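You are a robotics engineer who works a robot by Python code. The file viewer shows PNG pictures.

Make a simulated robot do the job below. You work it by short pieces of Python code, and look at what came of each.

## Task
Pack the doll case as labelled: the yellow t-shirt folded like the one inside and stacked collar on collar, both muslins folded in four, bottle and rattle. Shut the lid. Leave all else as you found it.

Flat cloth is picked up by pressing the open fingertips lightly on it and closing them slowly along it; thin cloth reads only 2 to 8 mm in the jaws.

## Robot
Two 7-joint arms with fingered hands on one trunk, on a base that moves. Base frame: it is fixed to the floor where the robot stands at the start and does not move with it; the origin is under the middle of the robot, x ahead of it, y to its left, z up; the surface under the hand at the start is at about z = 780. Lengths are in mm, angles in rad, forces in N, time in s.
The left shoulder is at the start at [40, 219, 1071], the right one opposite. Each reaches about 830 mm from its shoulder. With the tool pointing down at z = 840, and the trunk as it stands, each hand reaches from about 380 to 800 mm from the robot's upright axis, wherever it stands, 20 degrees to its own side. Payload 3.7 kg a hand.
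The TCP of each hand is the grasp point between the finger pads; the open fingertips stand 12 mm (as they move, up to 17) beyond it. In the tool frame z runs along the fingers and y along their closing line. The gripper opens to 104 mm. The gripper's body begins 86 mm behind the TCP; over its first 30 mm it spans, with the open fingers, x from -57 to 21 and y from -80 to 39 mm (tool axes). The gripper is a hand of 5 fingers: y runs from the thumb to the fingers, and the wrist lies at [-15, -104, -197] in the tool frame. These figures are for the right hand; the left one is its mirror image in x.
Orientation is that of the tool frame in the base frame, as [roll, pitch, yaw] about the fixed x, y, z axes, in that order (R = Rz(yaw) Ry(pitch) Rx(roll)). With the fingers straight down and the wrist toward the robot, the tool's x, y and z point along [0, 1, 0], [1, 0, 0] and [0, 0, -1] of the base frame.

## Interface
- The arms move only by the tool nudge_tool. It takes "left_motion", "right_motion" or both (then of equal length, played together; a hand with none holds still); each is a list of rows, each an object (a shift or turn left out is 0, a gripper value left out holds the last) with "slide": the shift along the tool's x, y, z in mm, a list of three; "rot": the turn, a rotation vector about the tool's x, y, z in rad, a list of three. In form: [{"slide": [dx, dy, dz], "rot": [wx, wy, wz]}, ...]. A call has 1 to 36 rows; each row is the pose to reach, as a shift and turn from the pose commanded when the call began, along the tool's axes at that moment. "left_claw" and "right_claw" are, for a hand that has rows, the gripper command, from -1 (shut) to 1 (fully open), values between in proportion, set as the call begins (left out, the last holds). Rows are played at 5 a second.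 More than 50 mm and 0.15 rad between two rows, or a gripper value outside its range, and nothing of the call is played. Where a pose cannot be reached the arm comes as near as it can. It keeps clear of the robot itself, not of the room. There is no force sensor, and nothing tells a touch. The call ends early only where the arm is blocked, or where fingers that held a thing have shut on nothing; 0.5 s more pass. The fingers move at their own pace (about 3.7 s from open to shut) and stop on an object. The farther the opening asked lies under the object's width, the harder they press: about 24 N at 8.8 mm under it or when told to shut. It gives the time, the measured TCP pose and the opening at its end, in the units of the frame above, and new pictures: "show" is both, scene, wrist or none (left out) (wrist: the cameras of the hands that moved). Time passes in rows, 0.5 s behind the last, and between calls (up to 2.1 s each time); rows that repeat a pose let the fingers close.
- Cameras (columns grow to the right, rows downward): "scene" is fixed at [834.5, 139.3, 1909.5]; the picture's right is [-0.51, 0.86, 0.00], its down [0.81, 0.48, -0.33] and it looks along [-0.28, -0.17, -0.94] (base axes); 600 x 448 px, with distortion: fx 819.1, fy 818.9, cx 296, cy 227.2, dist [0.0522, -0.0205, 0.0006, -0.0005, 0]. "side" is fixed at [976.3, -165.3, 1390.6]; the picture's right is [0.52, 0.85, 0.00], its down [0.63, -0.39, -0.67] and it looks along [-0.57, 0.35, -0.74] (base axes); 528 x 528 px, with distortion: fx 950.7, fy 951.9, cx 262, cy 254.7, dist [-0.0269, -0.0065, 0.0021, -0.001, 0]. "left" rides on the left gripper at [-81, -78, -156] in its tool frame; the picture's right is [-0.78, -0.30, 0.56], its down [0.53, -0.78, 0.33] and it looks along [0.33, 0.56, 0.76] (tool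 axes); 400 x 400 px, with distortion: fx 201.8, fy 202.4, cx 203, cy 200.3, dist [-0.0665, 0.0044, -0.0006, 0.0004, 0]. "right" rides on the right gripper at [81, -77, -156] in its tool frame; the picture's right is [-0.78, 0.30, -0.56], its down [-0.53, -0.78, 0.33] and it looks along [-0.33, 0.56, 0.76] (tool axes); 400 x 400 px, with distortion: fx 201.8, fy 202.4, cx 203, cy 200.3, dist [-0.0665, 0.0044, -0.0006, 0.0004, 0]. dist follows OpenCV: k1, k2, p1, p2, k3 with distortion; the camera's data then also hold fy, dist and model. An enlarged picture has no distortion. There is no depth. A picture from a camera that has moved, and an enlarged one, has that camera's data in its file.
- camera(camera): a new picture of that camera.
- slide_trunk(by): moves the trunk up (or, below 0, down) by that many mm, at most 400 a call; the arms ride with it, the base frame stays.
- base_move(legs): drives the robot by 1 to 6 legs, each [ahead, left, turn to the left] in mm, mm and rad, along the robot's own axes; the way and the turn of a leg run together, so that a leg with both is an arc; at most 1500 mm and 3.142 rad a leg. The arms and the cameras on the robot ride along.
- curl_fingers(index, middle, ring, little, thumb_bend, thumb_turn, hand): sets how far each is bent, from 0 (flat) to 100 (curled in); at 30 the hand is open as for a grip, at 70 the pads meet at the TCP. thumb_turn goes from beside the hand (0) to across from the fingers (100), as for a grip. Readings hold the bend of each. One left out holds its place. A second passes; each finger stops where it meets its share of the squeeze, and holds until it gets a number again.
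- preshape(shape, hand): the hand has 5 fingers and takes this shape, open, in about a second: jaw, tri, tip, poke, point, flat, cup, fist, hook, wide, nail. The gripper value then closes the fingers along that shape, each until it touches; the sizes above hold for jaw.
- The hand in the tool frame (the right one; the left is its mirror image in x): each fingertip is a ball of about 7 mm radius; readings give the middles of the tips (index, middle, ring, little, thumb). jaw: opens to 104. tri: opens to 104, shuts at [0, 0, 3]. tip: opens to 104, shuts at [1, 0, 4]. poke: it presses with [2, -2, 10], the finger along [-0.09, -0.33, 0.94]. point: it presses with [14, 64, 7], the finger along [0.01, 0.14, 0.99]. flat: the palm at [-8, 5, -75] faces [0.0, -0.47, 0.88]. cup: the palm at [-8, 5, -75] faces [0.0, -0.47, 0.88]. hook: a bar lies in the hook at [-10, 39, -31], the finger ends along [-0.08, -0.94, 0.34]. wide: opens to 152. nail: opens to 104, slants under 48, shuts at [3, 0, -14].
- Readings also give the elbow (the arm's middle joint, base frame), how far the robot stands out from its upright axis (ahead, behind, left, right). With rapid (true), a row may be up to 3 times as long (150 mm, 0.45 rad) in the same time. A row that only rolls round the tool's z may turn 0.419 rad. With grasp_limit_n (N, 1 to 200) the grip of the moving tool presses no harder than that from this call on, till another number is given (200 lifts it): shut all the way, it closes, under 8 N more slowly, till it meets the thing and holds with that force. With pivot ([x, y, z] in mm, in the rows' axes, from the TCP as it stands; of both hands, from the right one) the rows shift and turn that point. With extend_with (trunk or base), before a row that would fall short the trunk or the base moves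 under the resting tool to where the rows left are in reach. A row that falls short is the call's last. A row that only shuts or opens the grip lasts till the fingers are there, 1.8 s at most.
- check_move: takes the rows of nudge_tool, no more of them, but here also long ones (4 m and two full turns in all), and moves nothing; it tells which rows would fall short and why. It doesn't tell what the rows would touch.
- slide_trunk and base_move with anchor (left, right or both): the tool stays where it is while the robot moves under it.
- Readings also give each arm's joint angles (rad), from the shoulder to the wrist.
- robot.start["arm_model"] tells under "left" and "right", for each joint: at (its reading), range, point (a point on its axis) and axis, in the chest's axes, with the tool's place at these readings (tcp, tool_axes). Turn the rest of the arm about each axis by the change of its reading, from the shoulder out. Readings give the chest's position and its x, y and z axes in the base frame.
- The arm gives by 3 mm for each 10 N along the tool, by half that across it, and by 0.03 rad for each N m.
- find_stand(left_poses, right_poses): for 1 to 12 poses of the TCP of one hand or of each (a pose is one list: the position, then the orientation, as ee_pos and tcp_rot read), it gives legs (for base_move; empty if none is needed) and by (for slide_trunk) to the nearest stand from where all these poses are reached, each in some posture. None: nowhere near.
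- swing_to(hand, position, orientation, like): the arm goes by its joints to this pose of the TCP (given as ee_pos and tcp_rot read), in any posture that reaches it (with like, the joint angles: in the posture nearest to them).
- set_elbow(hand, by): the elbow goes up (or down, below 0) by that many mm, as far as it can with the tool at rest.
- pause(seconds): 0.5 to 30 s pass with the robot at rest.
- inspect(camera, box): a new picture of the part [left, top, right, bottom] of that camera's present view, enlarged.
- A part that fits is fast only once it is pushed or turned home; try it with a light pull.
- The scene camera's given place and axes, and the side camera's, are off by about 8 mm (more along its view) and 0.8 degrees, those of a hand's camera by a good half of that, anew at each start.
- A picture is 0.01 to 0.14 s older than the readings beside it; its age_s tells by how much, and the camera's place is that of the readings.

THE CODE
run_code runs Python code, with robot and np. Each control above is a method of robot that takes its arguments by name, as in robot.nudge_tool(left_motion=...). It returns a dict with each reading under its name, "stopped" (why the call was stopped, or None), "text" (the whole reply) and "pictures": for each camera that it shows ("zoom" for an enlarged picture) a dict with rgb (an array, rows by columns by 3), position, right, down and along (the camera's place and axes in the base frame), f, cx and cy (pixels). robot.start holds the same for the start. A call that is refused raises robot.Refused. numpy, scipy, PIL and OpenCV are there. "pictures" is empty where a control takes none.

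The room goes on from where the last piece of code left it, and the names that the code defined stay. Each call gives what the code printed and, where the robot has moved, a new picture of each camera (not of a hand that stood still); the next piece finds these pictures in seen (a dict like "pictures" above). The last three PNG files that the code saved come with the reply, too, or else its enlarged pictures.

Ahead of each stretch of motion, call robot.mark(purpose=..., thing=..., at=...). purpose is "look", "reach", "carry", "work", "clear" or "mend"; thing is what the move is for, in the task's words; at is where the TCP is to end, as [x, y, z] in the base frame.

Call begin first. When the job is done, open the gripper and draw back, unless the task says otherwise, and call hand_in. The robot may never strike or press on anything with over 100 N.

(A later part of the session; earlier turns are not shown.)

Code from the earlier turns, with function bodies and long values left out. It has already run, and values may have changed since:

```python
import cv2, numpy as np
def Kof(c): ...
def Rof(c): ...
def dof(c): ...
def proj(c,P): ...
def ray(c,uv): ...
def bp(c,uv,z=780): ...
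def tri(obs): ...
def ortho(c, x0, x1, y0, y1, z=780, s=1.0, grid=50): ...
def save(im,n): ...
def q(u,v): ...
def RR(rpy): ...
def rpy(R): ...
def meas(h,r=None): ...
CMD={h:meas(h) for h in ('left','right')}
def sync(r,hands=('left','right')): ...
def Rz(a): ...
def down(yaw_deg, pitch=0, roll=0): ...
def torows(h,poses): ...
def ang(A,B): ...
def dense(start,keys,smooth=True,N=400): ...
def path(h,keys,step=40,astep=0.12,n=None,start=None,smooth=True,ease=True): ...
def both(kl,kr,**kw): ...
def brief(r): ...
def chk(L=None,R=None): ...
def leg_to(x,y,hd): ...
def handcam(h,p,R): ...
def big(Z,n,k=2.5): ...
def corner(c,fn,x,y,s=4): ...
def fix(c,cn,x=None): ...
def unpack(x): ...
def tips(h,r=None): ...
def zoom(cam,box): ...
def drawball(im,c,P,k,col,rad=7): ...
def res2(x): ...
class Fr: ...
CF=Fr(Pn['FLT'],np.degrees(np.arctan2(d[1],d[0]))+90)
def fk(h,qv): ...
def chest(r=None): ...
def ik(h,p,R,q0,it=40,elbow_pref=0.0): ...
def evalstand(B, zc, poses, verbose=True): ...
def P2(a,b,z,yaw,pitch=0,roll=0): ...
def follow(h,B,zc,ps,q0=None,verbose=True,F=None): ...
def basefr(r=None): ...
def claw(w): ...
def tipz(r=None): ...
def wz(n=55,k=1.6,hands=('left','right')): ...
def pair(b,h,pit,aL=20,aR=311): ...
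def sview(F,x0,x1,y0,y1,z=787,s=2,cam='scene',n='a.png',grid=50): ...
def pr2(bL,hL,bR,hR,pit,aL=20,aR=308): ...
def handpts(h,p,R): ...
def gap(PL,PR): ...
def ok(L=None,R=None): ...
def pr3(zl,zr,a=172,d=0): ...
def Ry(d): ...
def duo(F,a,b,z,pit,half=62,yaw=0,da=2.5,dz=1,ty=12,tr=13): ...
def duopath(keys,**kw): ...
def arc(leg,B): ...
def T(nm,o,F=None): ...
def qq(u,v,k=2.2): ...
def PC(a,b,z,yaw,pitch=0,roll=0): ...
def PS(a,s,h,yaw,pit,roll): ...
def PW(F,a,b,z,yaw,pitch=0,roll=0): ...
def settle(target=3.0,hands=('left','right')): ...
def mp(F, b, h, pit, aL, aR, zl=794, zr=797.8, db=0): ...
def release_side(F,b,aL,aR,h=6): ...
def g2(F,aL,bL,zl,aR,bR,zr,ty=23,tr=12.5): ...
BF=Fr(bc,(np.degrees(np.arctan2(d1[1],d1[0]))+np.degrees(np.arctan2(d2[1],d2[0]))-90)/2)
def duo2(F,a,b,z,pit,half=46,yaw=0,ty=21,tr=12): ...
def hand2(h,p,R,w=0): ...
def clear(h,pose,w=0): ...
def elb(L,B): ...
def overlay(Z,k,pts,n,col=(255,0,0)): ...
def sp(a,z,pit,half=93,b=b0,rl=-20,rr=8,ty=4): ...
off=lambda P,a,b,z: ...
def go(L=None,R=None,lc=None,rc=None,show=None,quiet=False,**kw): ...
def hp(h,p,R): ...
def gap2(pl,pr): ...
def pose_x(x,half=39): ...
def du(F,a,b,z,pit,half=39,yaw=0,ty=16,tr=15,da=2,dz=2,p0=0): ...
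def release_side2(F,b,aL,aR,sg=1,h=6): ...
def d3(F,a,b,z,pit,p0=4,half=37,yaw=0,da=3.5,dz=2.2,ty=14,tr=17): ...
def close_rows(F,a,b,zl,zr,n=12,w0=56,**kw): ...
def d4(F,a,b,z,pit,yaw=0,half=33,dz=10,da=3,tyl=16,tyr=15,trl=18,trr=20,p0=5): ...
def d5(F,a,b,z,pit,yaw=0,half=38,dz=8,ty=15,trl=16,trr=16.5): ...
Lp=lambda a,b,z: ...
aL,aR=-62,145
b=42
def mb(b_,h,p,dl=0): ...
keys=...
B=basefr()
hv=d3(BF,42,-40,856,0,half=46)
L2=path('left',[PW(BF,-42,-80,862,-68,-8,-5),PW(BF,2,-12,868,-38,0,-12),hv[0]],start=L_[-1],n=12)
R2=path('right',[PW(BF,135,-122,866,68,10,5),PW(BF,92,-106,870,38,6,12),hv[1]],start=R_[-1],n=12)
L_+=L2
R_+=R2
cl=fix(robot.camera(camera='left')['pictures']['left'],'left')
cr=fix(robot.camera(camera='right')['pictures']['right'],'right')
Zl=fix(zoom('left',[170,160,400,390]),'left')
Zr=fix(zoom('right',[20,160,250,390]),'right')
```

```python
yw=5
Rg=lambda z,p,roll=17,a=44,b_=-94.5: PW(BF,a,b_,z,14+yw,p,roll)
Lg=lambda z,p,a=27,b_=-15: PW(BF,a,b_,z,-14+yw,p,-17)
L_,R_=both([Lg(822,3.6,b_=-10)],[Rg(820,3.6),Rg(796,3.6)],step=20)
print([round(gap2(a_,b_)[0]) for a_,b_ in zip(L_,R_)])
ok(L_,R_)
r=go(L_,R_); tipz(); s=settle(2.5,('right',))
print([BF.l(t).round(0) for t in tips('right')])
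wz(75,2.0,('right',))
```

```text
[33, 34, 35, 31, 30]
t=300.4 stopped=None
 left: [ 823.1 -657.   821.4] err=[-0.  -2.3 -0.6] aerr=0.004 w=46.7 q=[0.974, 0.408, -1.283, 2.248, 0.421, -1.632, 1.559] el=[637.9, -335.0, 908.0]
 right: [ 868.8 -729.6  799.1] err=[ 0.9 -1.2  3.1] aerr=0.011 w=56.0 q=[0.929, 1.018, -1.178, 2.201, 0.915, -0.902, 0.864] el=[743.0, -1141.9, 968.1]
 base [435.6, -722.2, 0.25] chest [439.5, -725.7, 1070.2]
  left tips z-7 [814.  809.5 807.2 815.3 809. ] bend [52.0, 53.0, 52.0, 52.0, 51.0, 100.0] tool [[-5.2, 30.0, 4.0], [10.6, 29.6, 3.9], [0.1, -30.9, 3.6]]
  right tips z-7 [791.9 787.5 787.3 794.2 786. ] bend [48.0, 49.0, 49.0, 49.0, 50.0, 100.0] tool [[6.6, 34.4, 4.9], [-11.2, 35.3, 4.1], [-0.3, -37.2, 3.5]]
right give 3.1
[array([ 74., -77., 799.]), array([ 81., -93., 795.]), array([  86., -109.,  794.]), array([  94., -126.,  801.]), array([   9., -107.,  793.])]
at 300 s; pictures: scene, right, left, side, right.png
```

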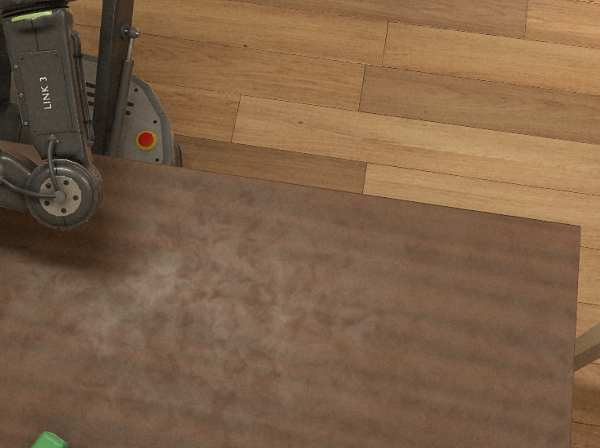

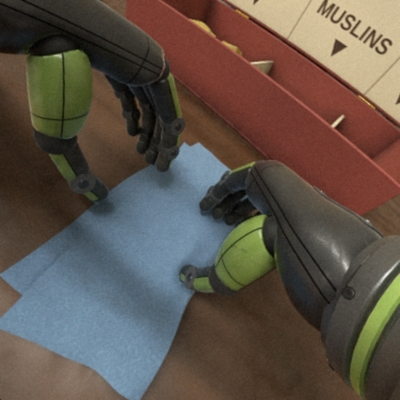

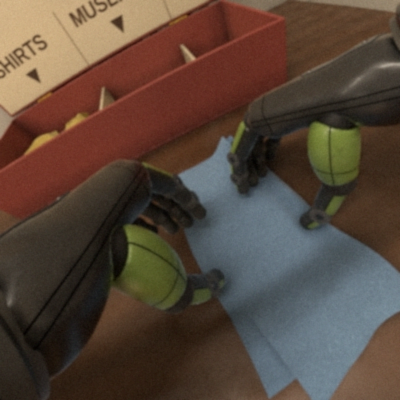

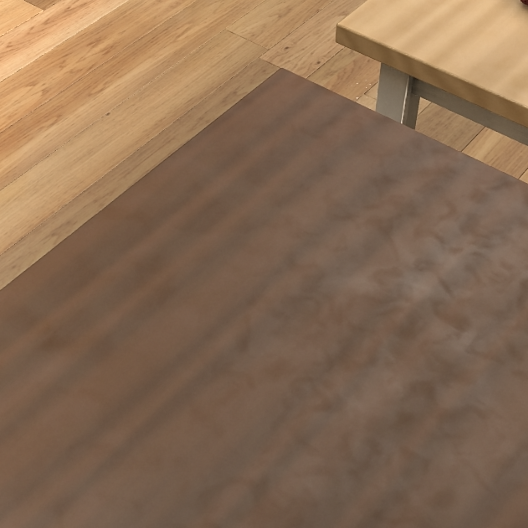

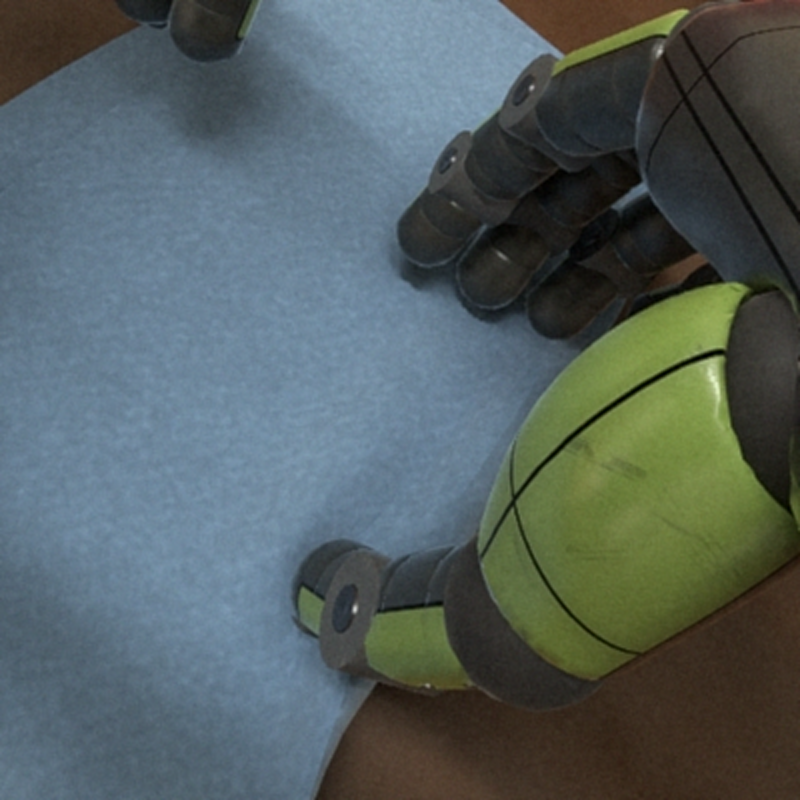

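```python
zr=796.2
R_=[Rg(zr+0.5*min(1,i/10),min(7.0,np.degrees(np.arctan(3.6/(2*(max(56-5.6*(i+0.6),0)/2+7)))))) for i in range(1,13)]
ok(R=R_)
r=go(R=R_,rc=-1,grasp_limit_n=15); tipz()
Zr=fix(zoom('right',[60,140,260,340]),'right'); big(Zr,'a.png',2.2)
Zl=fix(zoom('left',[160,120,360,320]),'left'); big(Zl,'b.png',2.2)
```

```text
t=303.3 stopped=None
 left: [ 823.3 -656.4  821.9] err=[ 0.2 -1.7 -0.1] aerr=0.003 w=46.7 q=[0.976, 0.408, -1.281, 2.248, 0.422, -1.632, 1.557] el=[637.9, -335.0, 908.0]
 right: [ 869.  -727.9  801.2] err=[1.1 0.5 4.5] aerr=0.007 w=0.0 q=[0.894, 1.035, -1.168, 2.229, 0.84, -0.859, 0.895] el=[737.1, -1146.0, 965.9]
 base [435.6, -722.2, 0.25] chest [439.6, -725.2, 1070.2]
  left tips z-7 [814.5 810.  807.7 815.8 809.5] bend [52.0, 53.0, 52.0, 52.0, 51.0, 100.0] tool [[-5.2, 30.0, 4.0], [10.6, 29.6, 3.9], [0.1, -30.9, 3.6]]
  right tips z-7 [792.6 787.3 790.8 794.  789.2] bend [69.0, 71.0, 52.0, 72.0, 70.0, 100.0] tool [[6.0, 4.2, 4.1], [-12.0, 2.9, 4.0], [-0.1, -11.3, 3.7]]
at 304 s; pictures: scene, right, side, a.png, b.png
```

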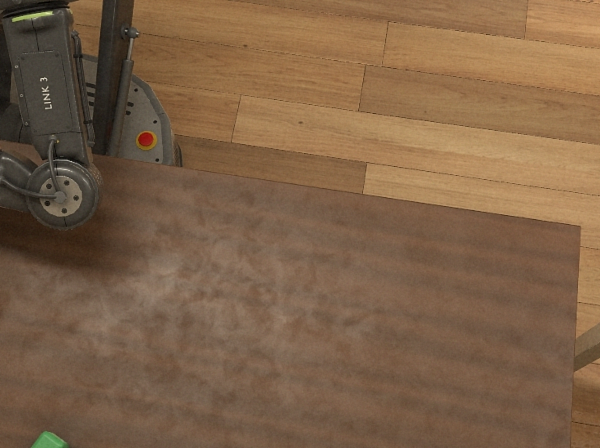

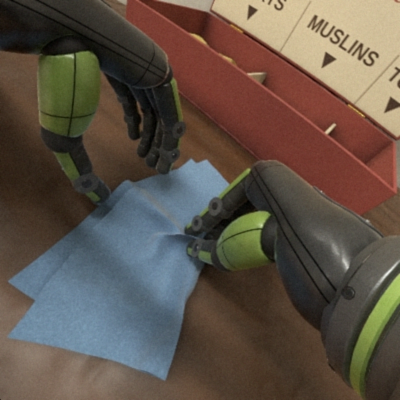

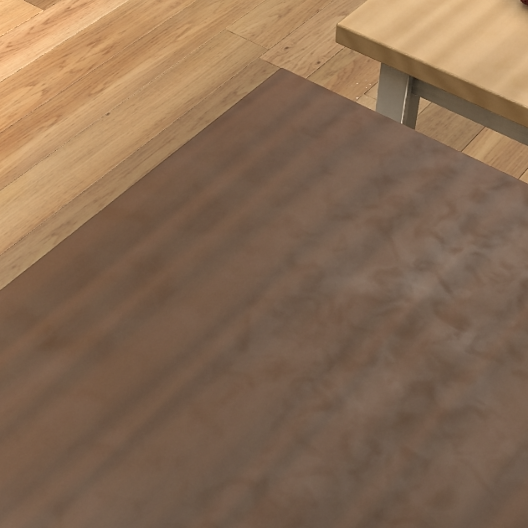

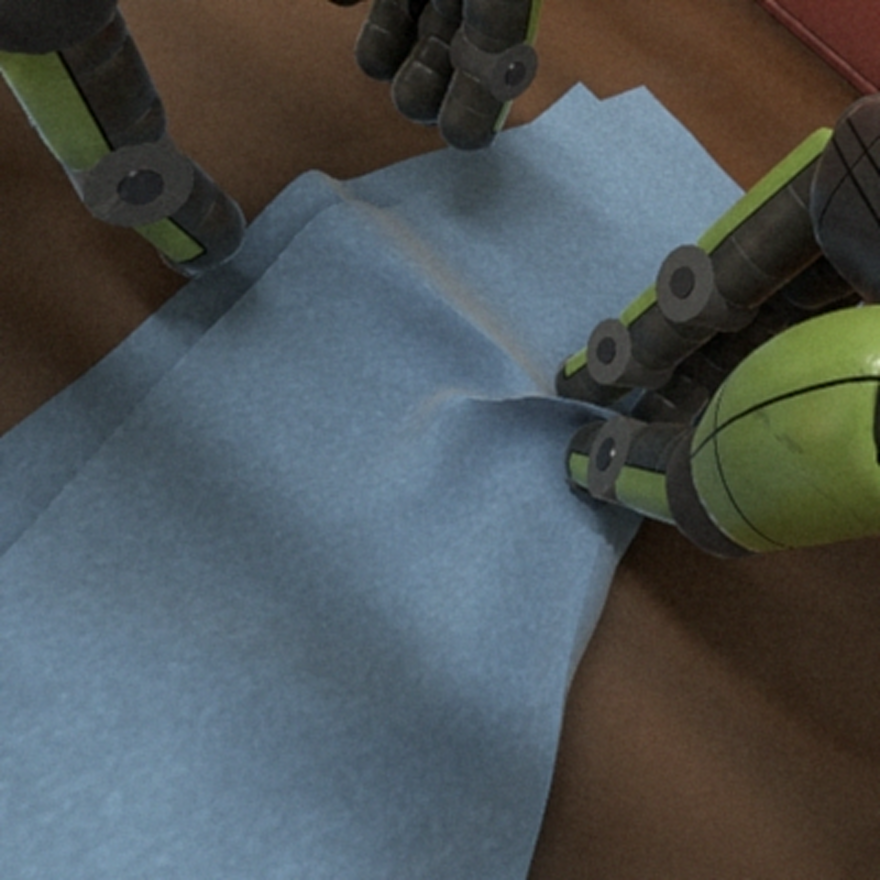

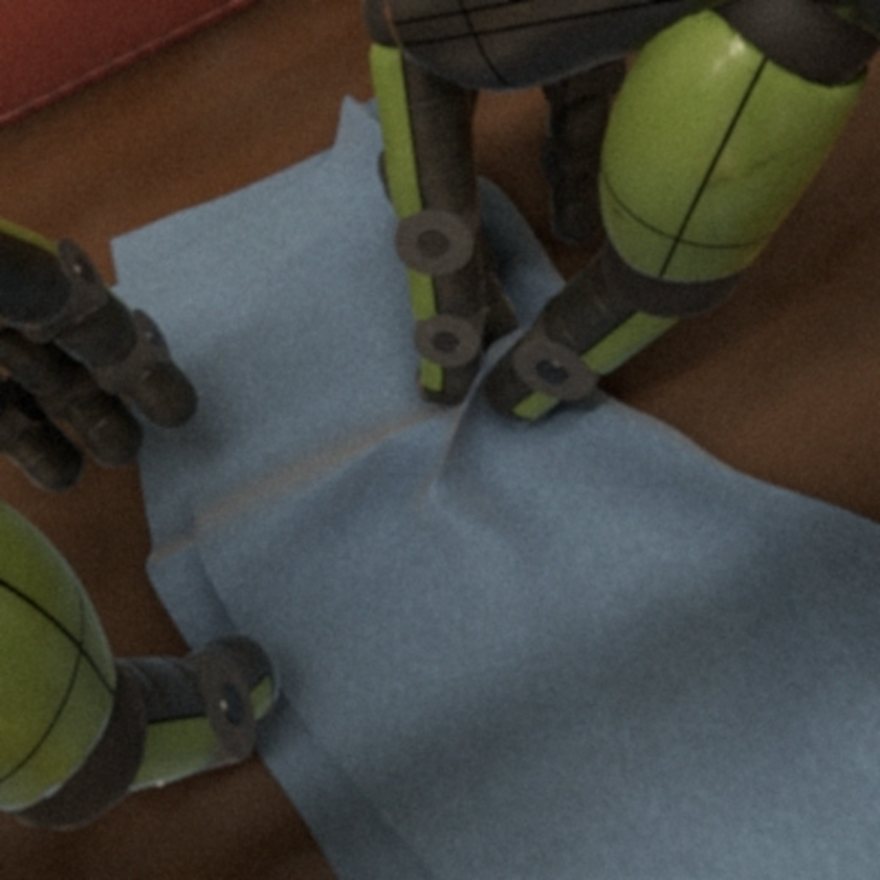

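```python
robot.mark(purpose='work',thing='blue muslin, second fold',at=[float(x) for x in BF.w(44,-94,828)])
R_=[Rg(z,p) for z,p in ((802,7),(810,6),(819,5),(826,4.5),(829,4))]
ok(R=R_)
r=go(R=R_); tipz()
Zr=fix(zoom('right',[30,140,250,360]),'right'); big(Zr,'a.png',2.4)
Zl=fix(zoom('left',[160,120,380,340]),'left'); big(Zl,'b.png',2.4)
```

```text
t=305.2 stopped=None
 left: [ 823.8 -656.8  821.8] err=[ 0.7 -2.1 -0.2] aerr=0.003 w=46.7 q=[0.976, 0.408, -1.281, 2.25, 0.422, -1.632, 1.559] el=[637.9, -335.0, 908.0]
 right: [ 868.2 -730.   828.6] err=[ 0.3 -1.6 -0.4] aerr=0.002 w=0.0 q=[1.007, 1.031, -1.166, 2.238, 0.988, -0.96, 0.883] el=[748.0, -1143.1, 982.0]
 base [435.6, -722.2, 0.25] chest [440.4, -725.4, 1070.1]
  left tips z-7 [814.4 809.9 807.6 815.7 809.4] bend [52.0, 53.0, 52.0, 52.0, 51.0, 100.0] tool [[-5.2, 30.0, 4.0], [10.6, 29.6, 3.9], [0.1, -30.9, 3.6]]
  right tips z-7 [820.7 812.6 815.  821.2 815.8] bend [71.0, 70.0, 59.0, 72.0, 70.0, 100.0] tool [[6.9, 0.0, 3.1], [-11.0, 2.6, 6.2], [-0.1, -12.5, 5.1]]
at 305 s; pictures: scene, right, side, a.png, b.png
```

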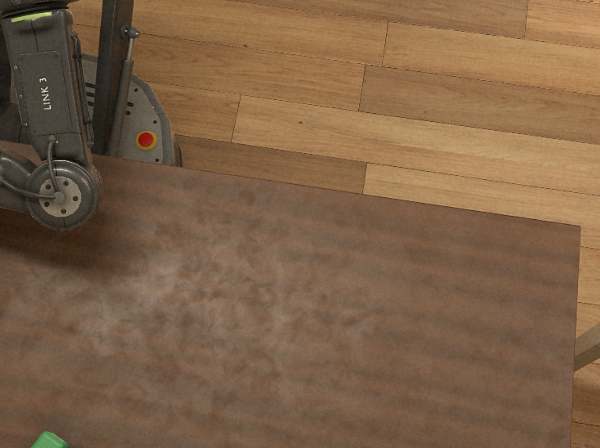

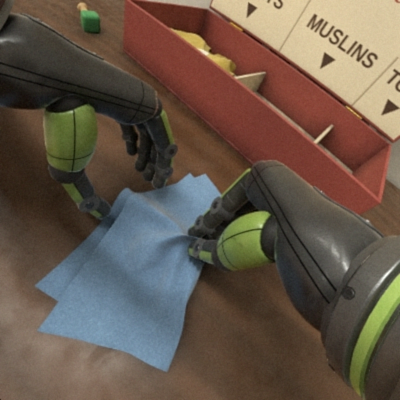

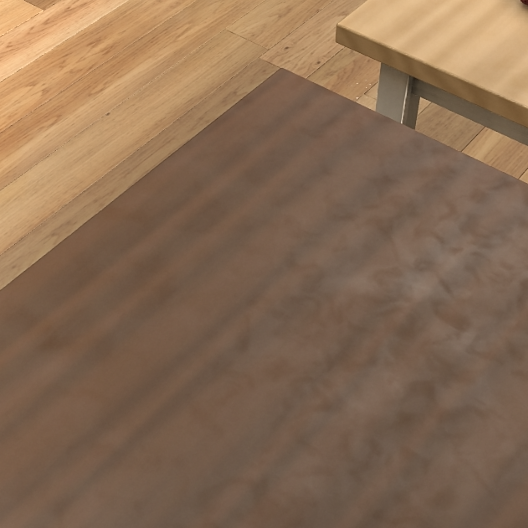

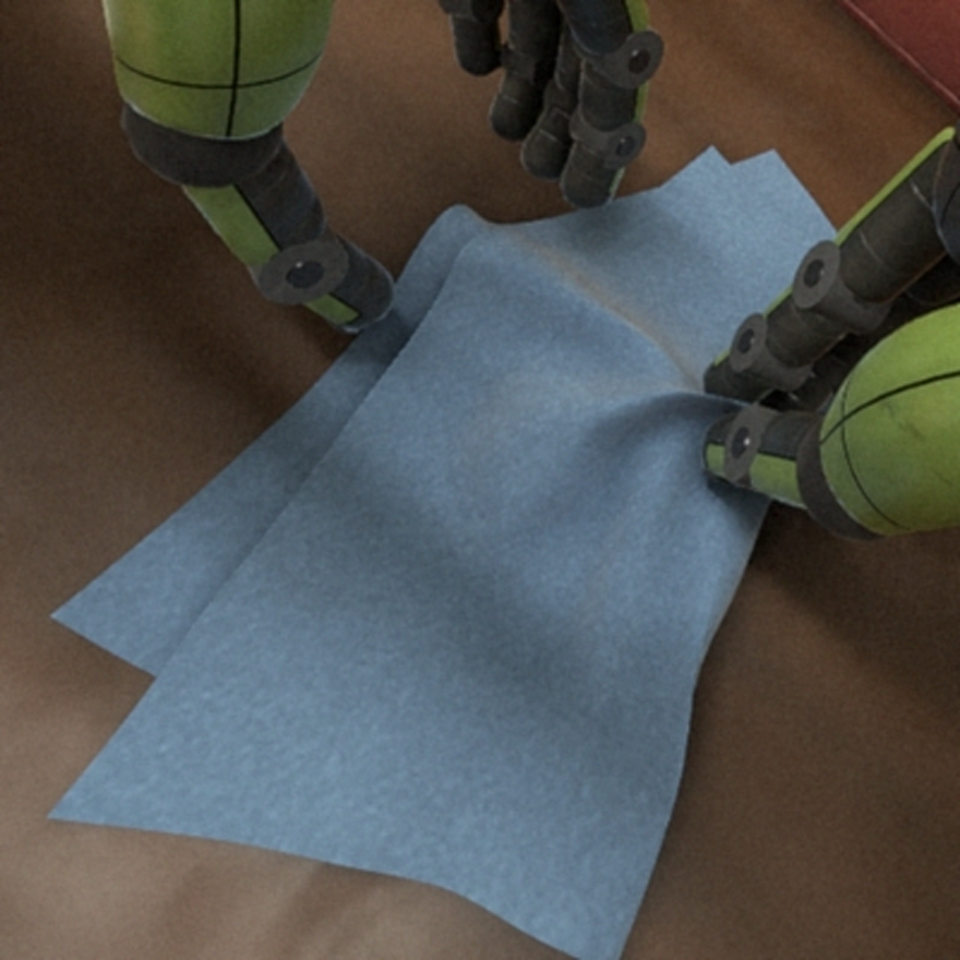

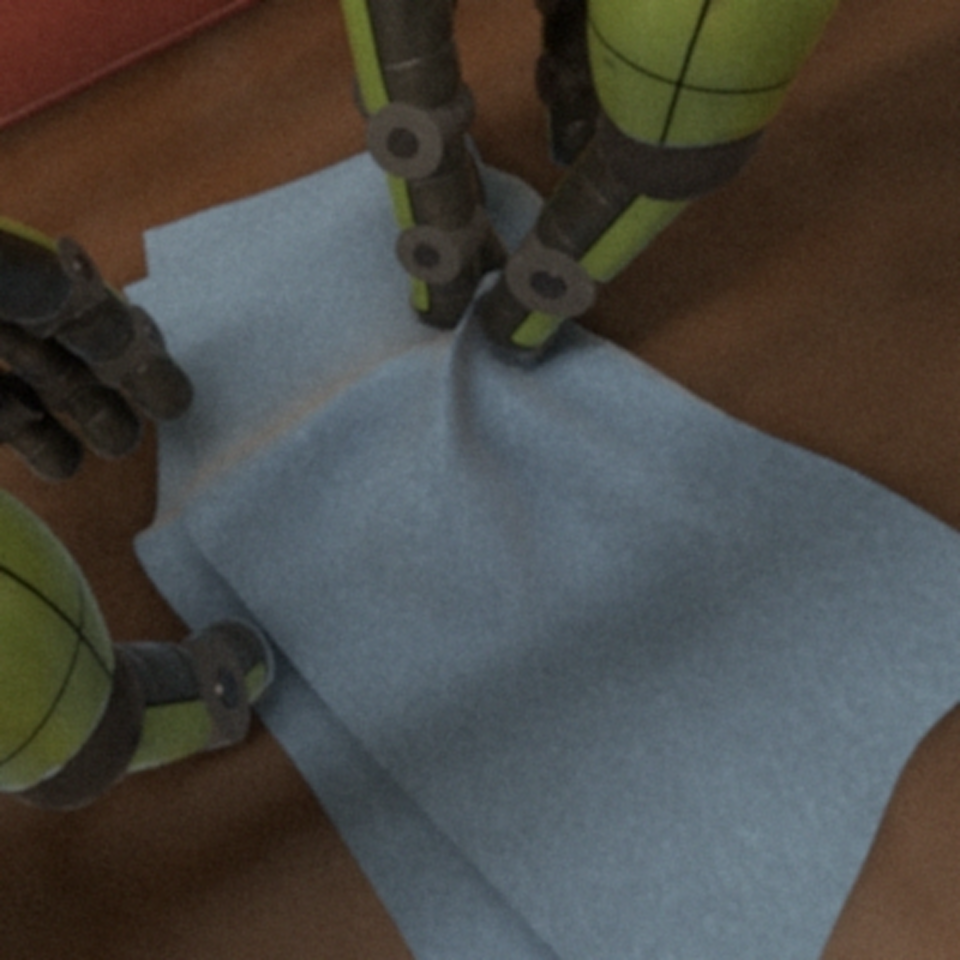

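```python
k=2.4
T('crest lower',[(Zr,qq(457,206,k)),(Zl,qq(135,543,k))],BF)
T('crest upper',[(Zr,qq(478,236,k)),(Zl,qq(183,518,k))],BF)
for nm,a_,b_ in (('far upper',(712,146),(126,287)),('far lower',(776,151),(145,232))): T(nm,[(Zr,qq(*a_,k)),(Zl,qq(*b_,k))],BF)
save(np.hstack([ortho(BF.cam(Zl),-90,160,-150,50,z=788,s=2.9,grid=25),ortho(BF.cam(Zr),-90,160,-150,50,z=791,s=2.9,grid=25)]),'a.png')
for z in (795,800,805,810): print(z,BF.l(bp(Zl,qq(183,518,k),z)).round(0),BF.l(bp(Zl,qq(135,543,k),z)).round(0))
```

```text
crest lower [ 47.6   7.1 787.9] [2.9 2.9]
crest upper [ 40.8  -8.6 797.7] [2.2 2.2]
far upper [139.4 -24.4 776.3] [2.6 2.6]
far lower [163.9 -40.5 770.2] [2.6 2.6]
795 [ 40.  -9. 795.] [ 41.   5. 795.]
800 [ 37.  -9. 800.] [ 38.   4. 800.]
805 [ 34. -10. 805.] [ 35.   3. 805.]
810 [ 32. -11. 810.] [ 33.   2. 810.]
at 305 s; pictures: a.png
```

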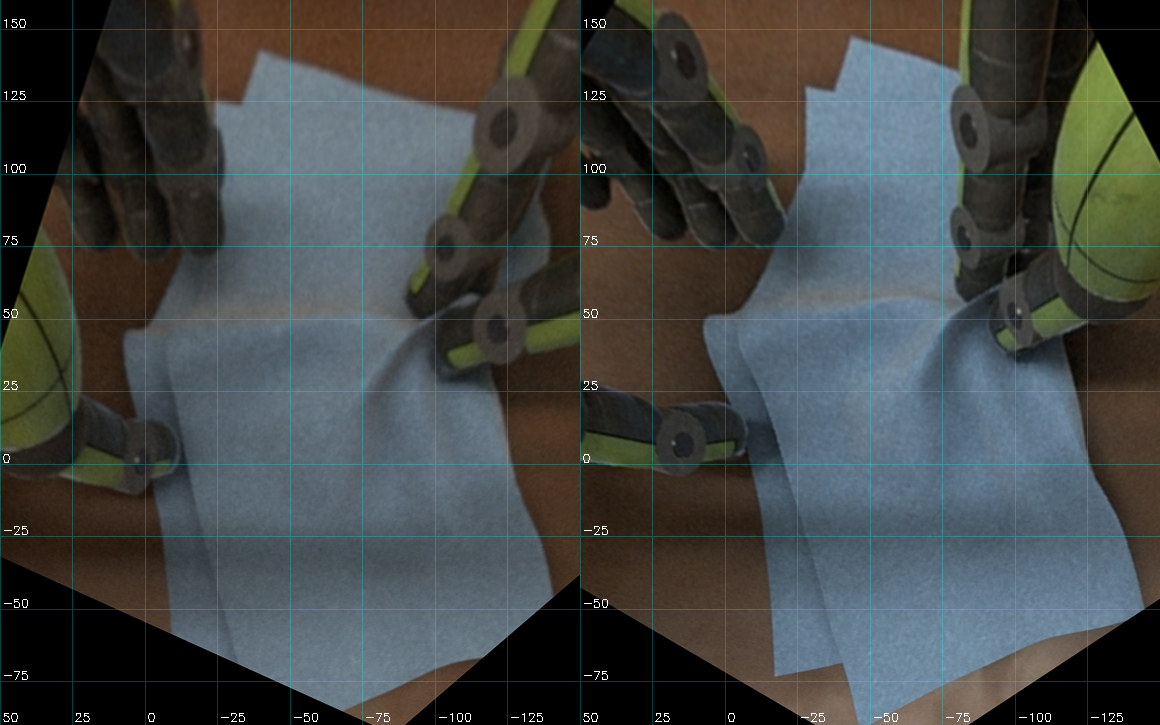

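```python
Lg=lambda z,p,a=30,b_=-30.5: PW(BF,a,b_,z,-14+yw,p,-17)
L_=[Lg(820,3.6,28,-20),Lg(814,3.6,30,-28),Lg(803,3.4),Lg(796,3.2),Lg(793.5,3.2)]
R_=[Rg(829,4,18),Rg(829,4,19),Rg(829,4,19.5),Rg(829,4,19.5),Rg(829,4,19.5)]
print([round(gap2(a_,b_)[0]) for a_,b_ in zip(L_,R_)])
assert min(gap2(a_,b_)[0] for a_,b_ in zip(L_,R_))>9
ok(L_,R_)
r=go(L_,R_); tipz(); s=settle(2.3,('left',))
Zr=fix(zoom('right',[60,150,230,320]),'right'); big(Zr,'a.png',2.2)
Zl=fix(zoom('left',[150,150,320,320]),'left'); big(Zl,'b.png',2.2)
```

```text
[19, 15, 18, 21, 22]
t=306.7 stopped=None
 left: [ 833.9 -675.2  796.7] err=[ 1.  -2.2  3.2] aerr=0.006 w=46.7 q=[0.937, 0.354, -1.323, 2.161, 0.353, -1.583, 1.557] el=[639.9, -351.9, 894.1]
 right: [ 868.2 -730.   828.6] err=[ 0.3 -1.6 -0.4] aerr=0.005 w=0.0 q=[0.998, 1.044, -1.159, 2.217, 1.035, -0.92, 0.86] el=[746.0, -1146.1, 981.9]
 base [435.6, -722.2, 0.25] chest [439.4, -725.6, 1070.3]
  left tips z-7 [789.2 784.7 783.3 790.5 784.4] bend [52.0, 53.0, 53.0, 52.0, 51.0, 100.0] tool [[-5.2, 30.0, 4.0], [10.6, 29.6, 3.9], [0.1, -30.9, 3.6]]
  right tips z-7 [821.  812.3 813.9 819.4 815.9] bend [71.0, 70.0, 59.0, 72.0, 70.0, 100.0] tool [[6.9, 0.0, 3.1], [-11.0, 2.6, 6.2], [-0.1, -12.5, 5.1]]
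left give 3.2
at 307 s; pictures: scene, left, side, a.png, b.png
```

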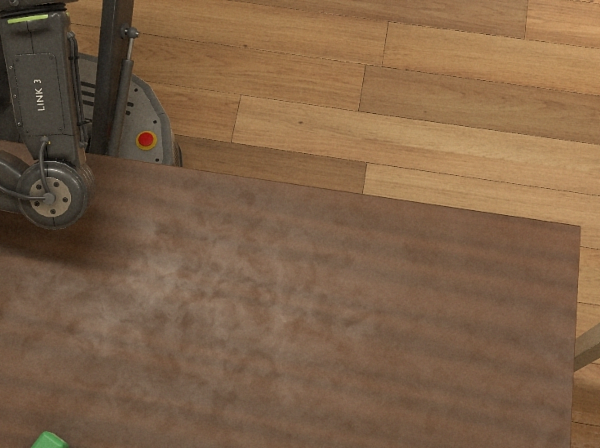

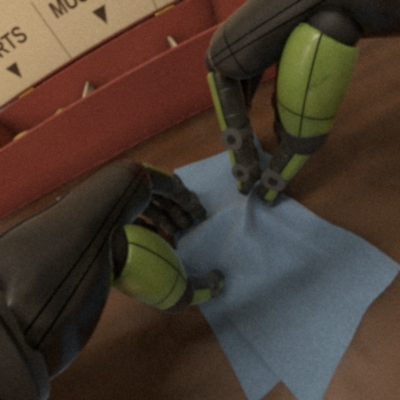

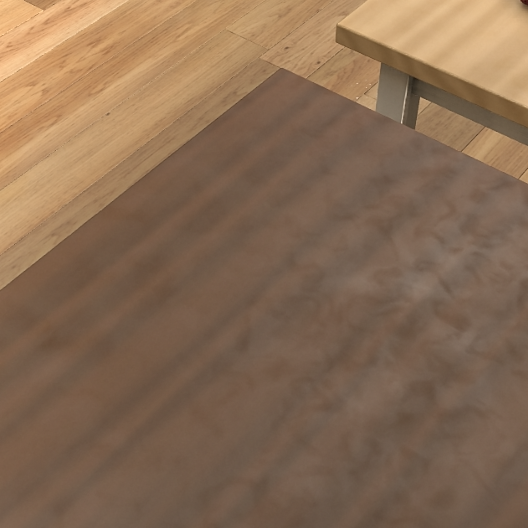

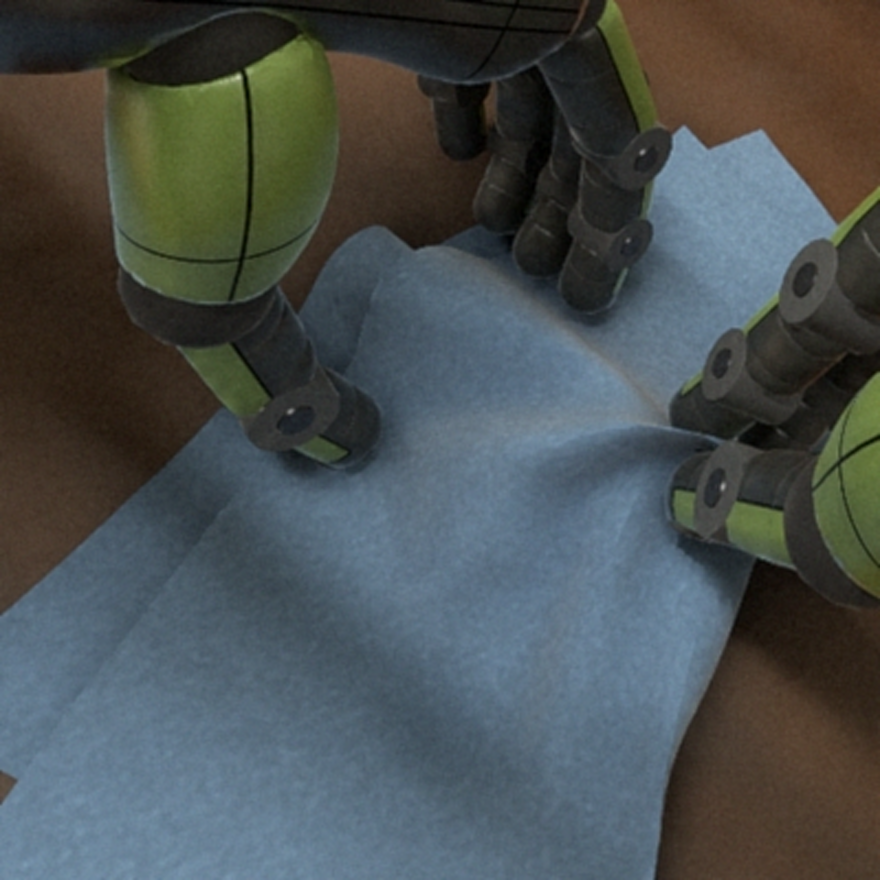

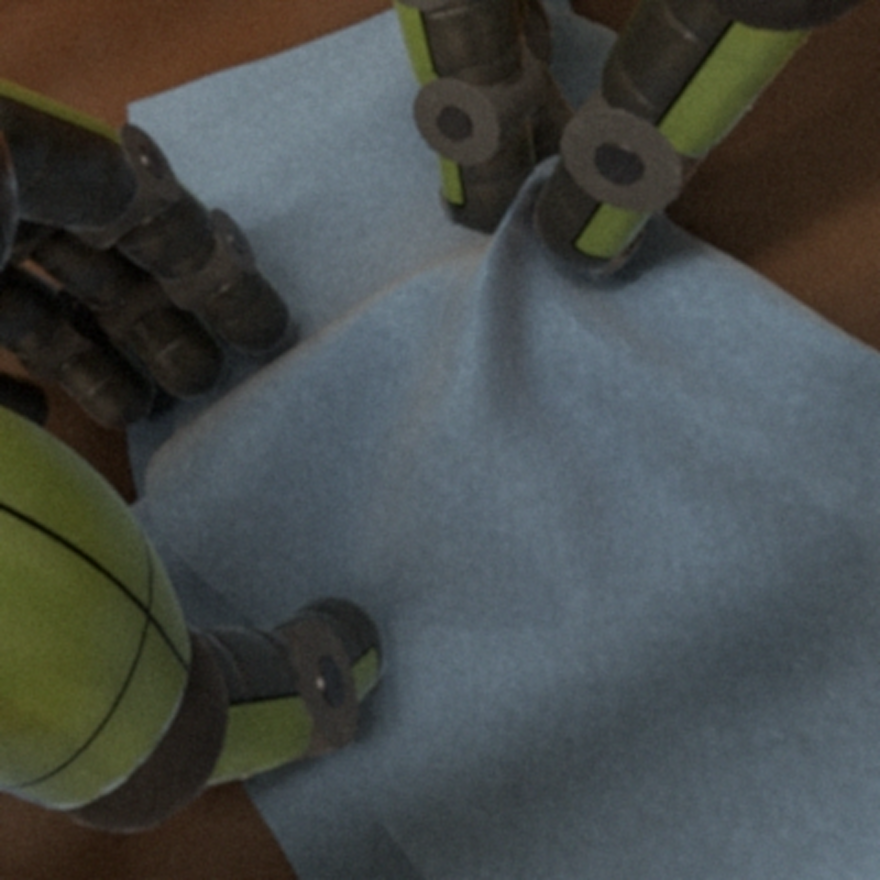

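```python
L_=[Lg(794.4+0.8*min(1,i/8),min(7.0,np.degrees(np.arctan(4.2/(2*(max(46-5.6*(i+0.6),0)/2+7)))))) for i in range(1,11)]
ok(L_)
r=go(L_,lc=-1,grasp_limit_n=15); tipz()
Zr=fix(zoom('right',[60,150,230,320]),'right'); big(Zr,'a.png',2.2)
Zl=fix(zoom('left',[150,150,320,320]),'left'); big(Zl,'b.png',2.2)
```

```text
t=309.3 stopped=None
 left: [ 834.8 -674.9  799.1] err=[ 1.9 -1.9  3.9] aerr=0.008 w=0.0 q=[0.929, 0.361, -1.354, 2.189, 0.264, -1.58, 1.567] el=[636.8, -351.0, 892.1]
 right: [ 868.6 -730.   828.3] err=[ 0.7 -1.6 -0.7] aerr=0.005 w=0.0 q=[0.998, 1.044, -1.159, 2.217, 1.035, -0.92, 0.86] el=[746.0, -1146.1, 981.9]
 base [435.6, -722.2, 0.25] chest [440.1, -725.6, 1070.1]
  left tips z-7 [790.3 783.9 782.8 791.7 787.4] bend [70.0, 71.0, 72.0, 72.0, 70.0, 100.0] tool [[-5.4, 4.0, 4.1], [11.0, 2.1, 5.6], [0.5, -11.2, 3.3]]
  right tips z-7 [820.7 812.  813.6 819.1 815.6] bend [71.0, 70.0, 59.0, 72.0, 70.0, 100.0] tool [[6.9, 0.0, 3.1], [-11.0, 2.6, 6.2], [-0.1, -12.5, 5.1]]
at 309 s; pictures: scene, left, side, a.png, b.png
```

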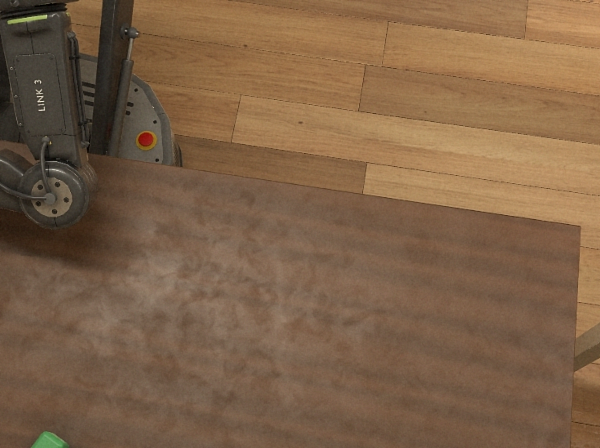

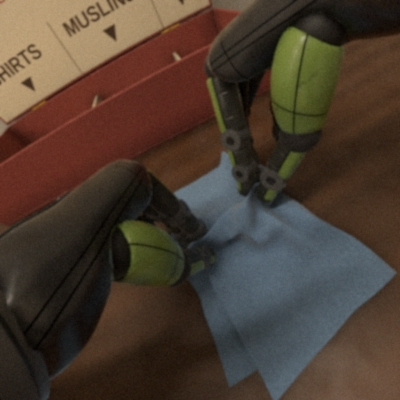

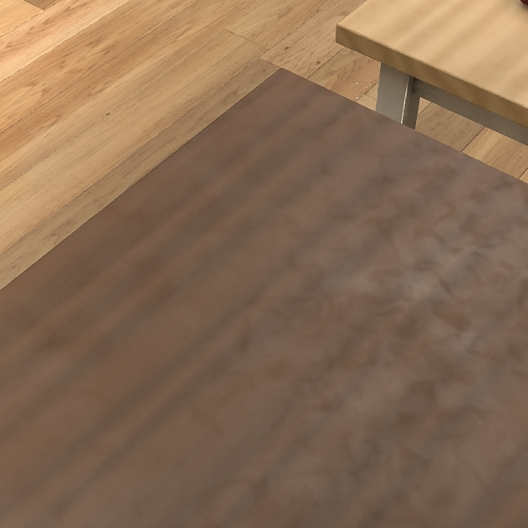

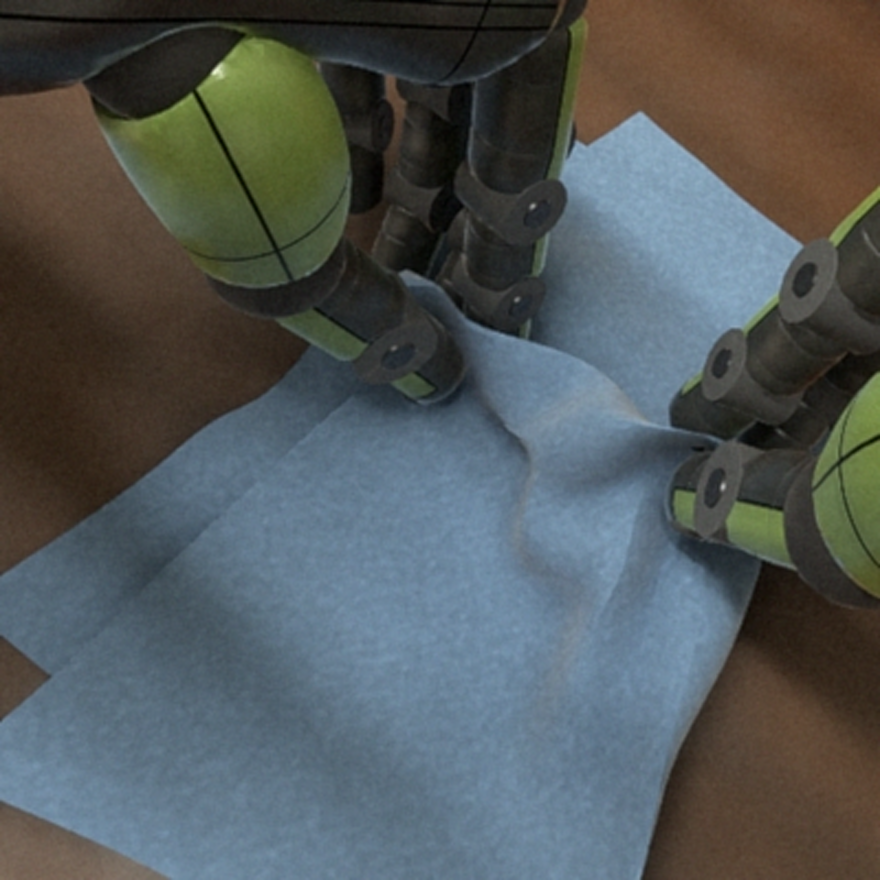

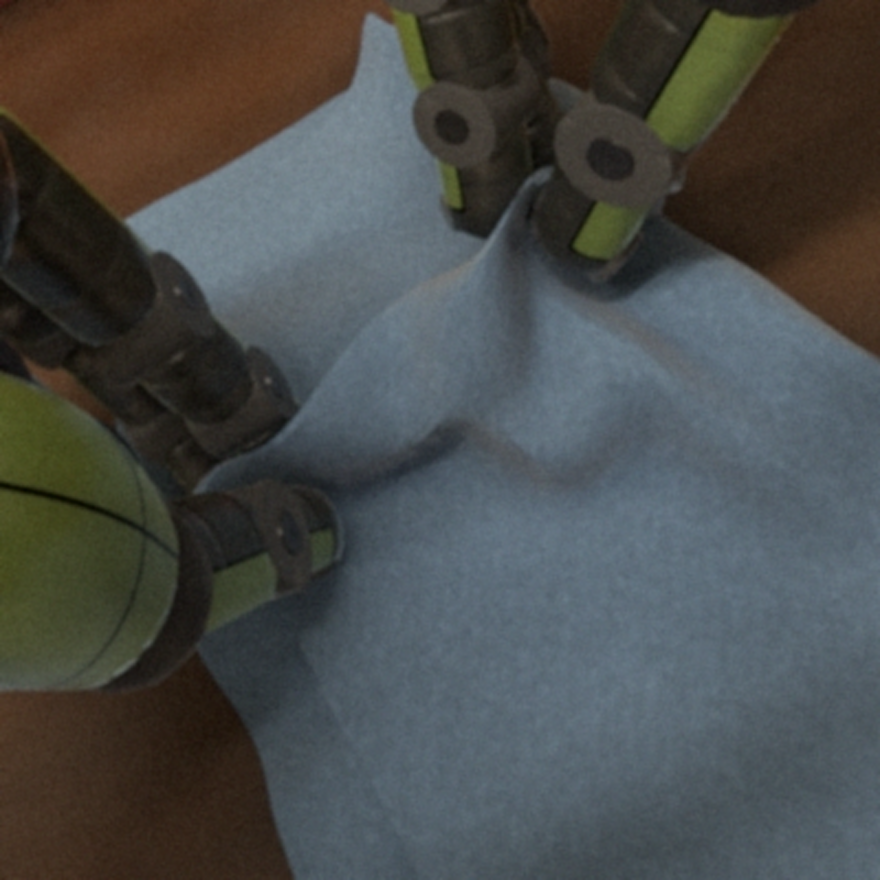

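```python
def d6(F,a,b,z,pit,yaw=0,half=35.5,dz=6,ty=14,trl=17,trr=18.5): return d4(F,a,b,z,pit,yaw=yaw,half=half,dz=dz,tyl=ty,tyr=ty,trl=trl,trr=trr,p0=4)
robot.mark(purpose='carry',thing='blue muslin',at=[float(x) for x in CF.w(100,-327,845)])
keys=[d6(BF,38,-62,835,0,yaw=5,half=33.5,dz=11,trr=19.5),d6(BF,45,-62,880,1,yaw=4,half=35),d6(BF,85,-60,950,5,yaw=1)]
L_,R_=duopath(keys,step=24)
print([round(gap2(a_,b_)[0]) for a_,b_ in zip(L_,R_)],[round(np.linalg.norm(a_[0]-b_[0])) for a_,b_ in zip(L_,R_)])
ok(L_,R_)
r=go(L_,R_); tipz()
Zr=fix(zoom('right',[60,150,250,340]),'right'); big(Zr,'a.png',2.4)
Zl=fix(zoom('left',[150,150,340,340]),'left'); big(Zl,'b.png',2.4)
```

```text
[26, 21, 19, 18, 18, 18, 17, 16] [74, 74, 74, 74, 74, 73, 73, 72]
t=311.5 stopped=None
 left: [ 880.1 -652.8  944.3] err=[ 0.4 -3.1  0.3] aerr=0.002 w=0.0 q=[1.229, 0.332, -1.068, 2.121, 0.681, -1.679, 1.372] el=[683.3, -346.1, 976.0]
 right: [ 910.1 -715.9  955.4] err=[ 0.4 -1.6 -0.6] aerr=0.004 w=0.0 q=[1.272, 0.953, -1.019, 2.159, 1.208, -1.159, 0.899] el=[780.1, -1120.0, 1022.0]
 base [435.6, -722.2, 0.25] chest [440.9, -725.4, 1069.4]
  left tips z-7 [934.7 930.  928.7 937.7 931.8] bend [68.0, 71.0, 72.0, 72.0, 70.0, 100.0] tool [[-2.2, 3.0, 3.8], [12.6, -0.2, 4.1], [0.6, -11.0, 3.8]]
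  right tips z-7 [946.9 939.7 943.6 947.7 942.5] bend [70.0, 70.0, 60.0, 72.0, 70.0, 100.0] tool [[6.8, 1.2, 3.9], [-11.0, 2.6, 6.2], [1.4, -11.8, 4.8]]
at 313 s; pictures: scene, right, left, side, a.png, b.png
```

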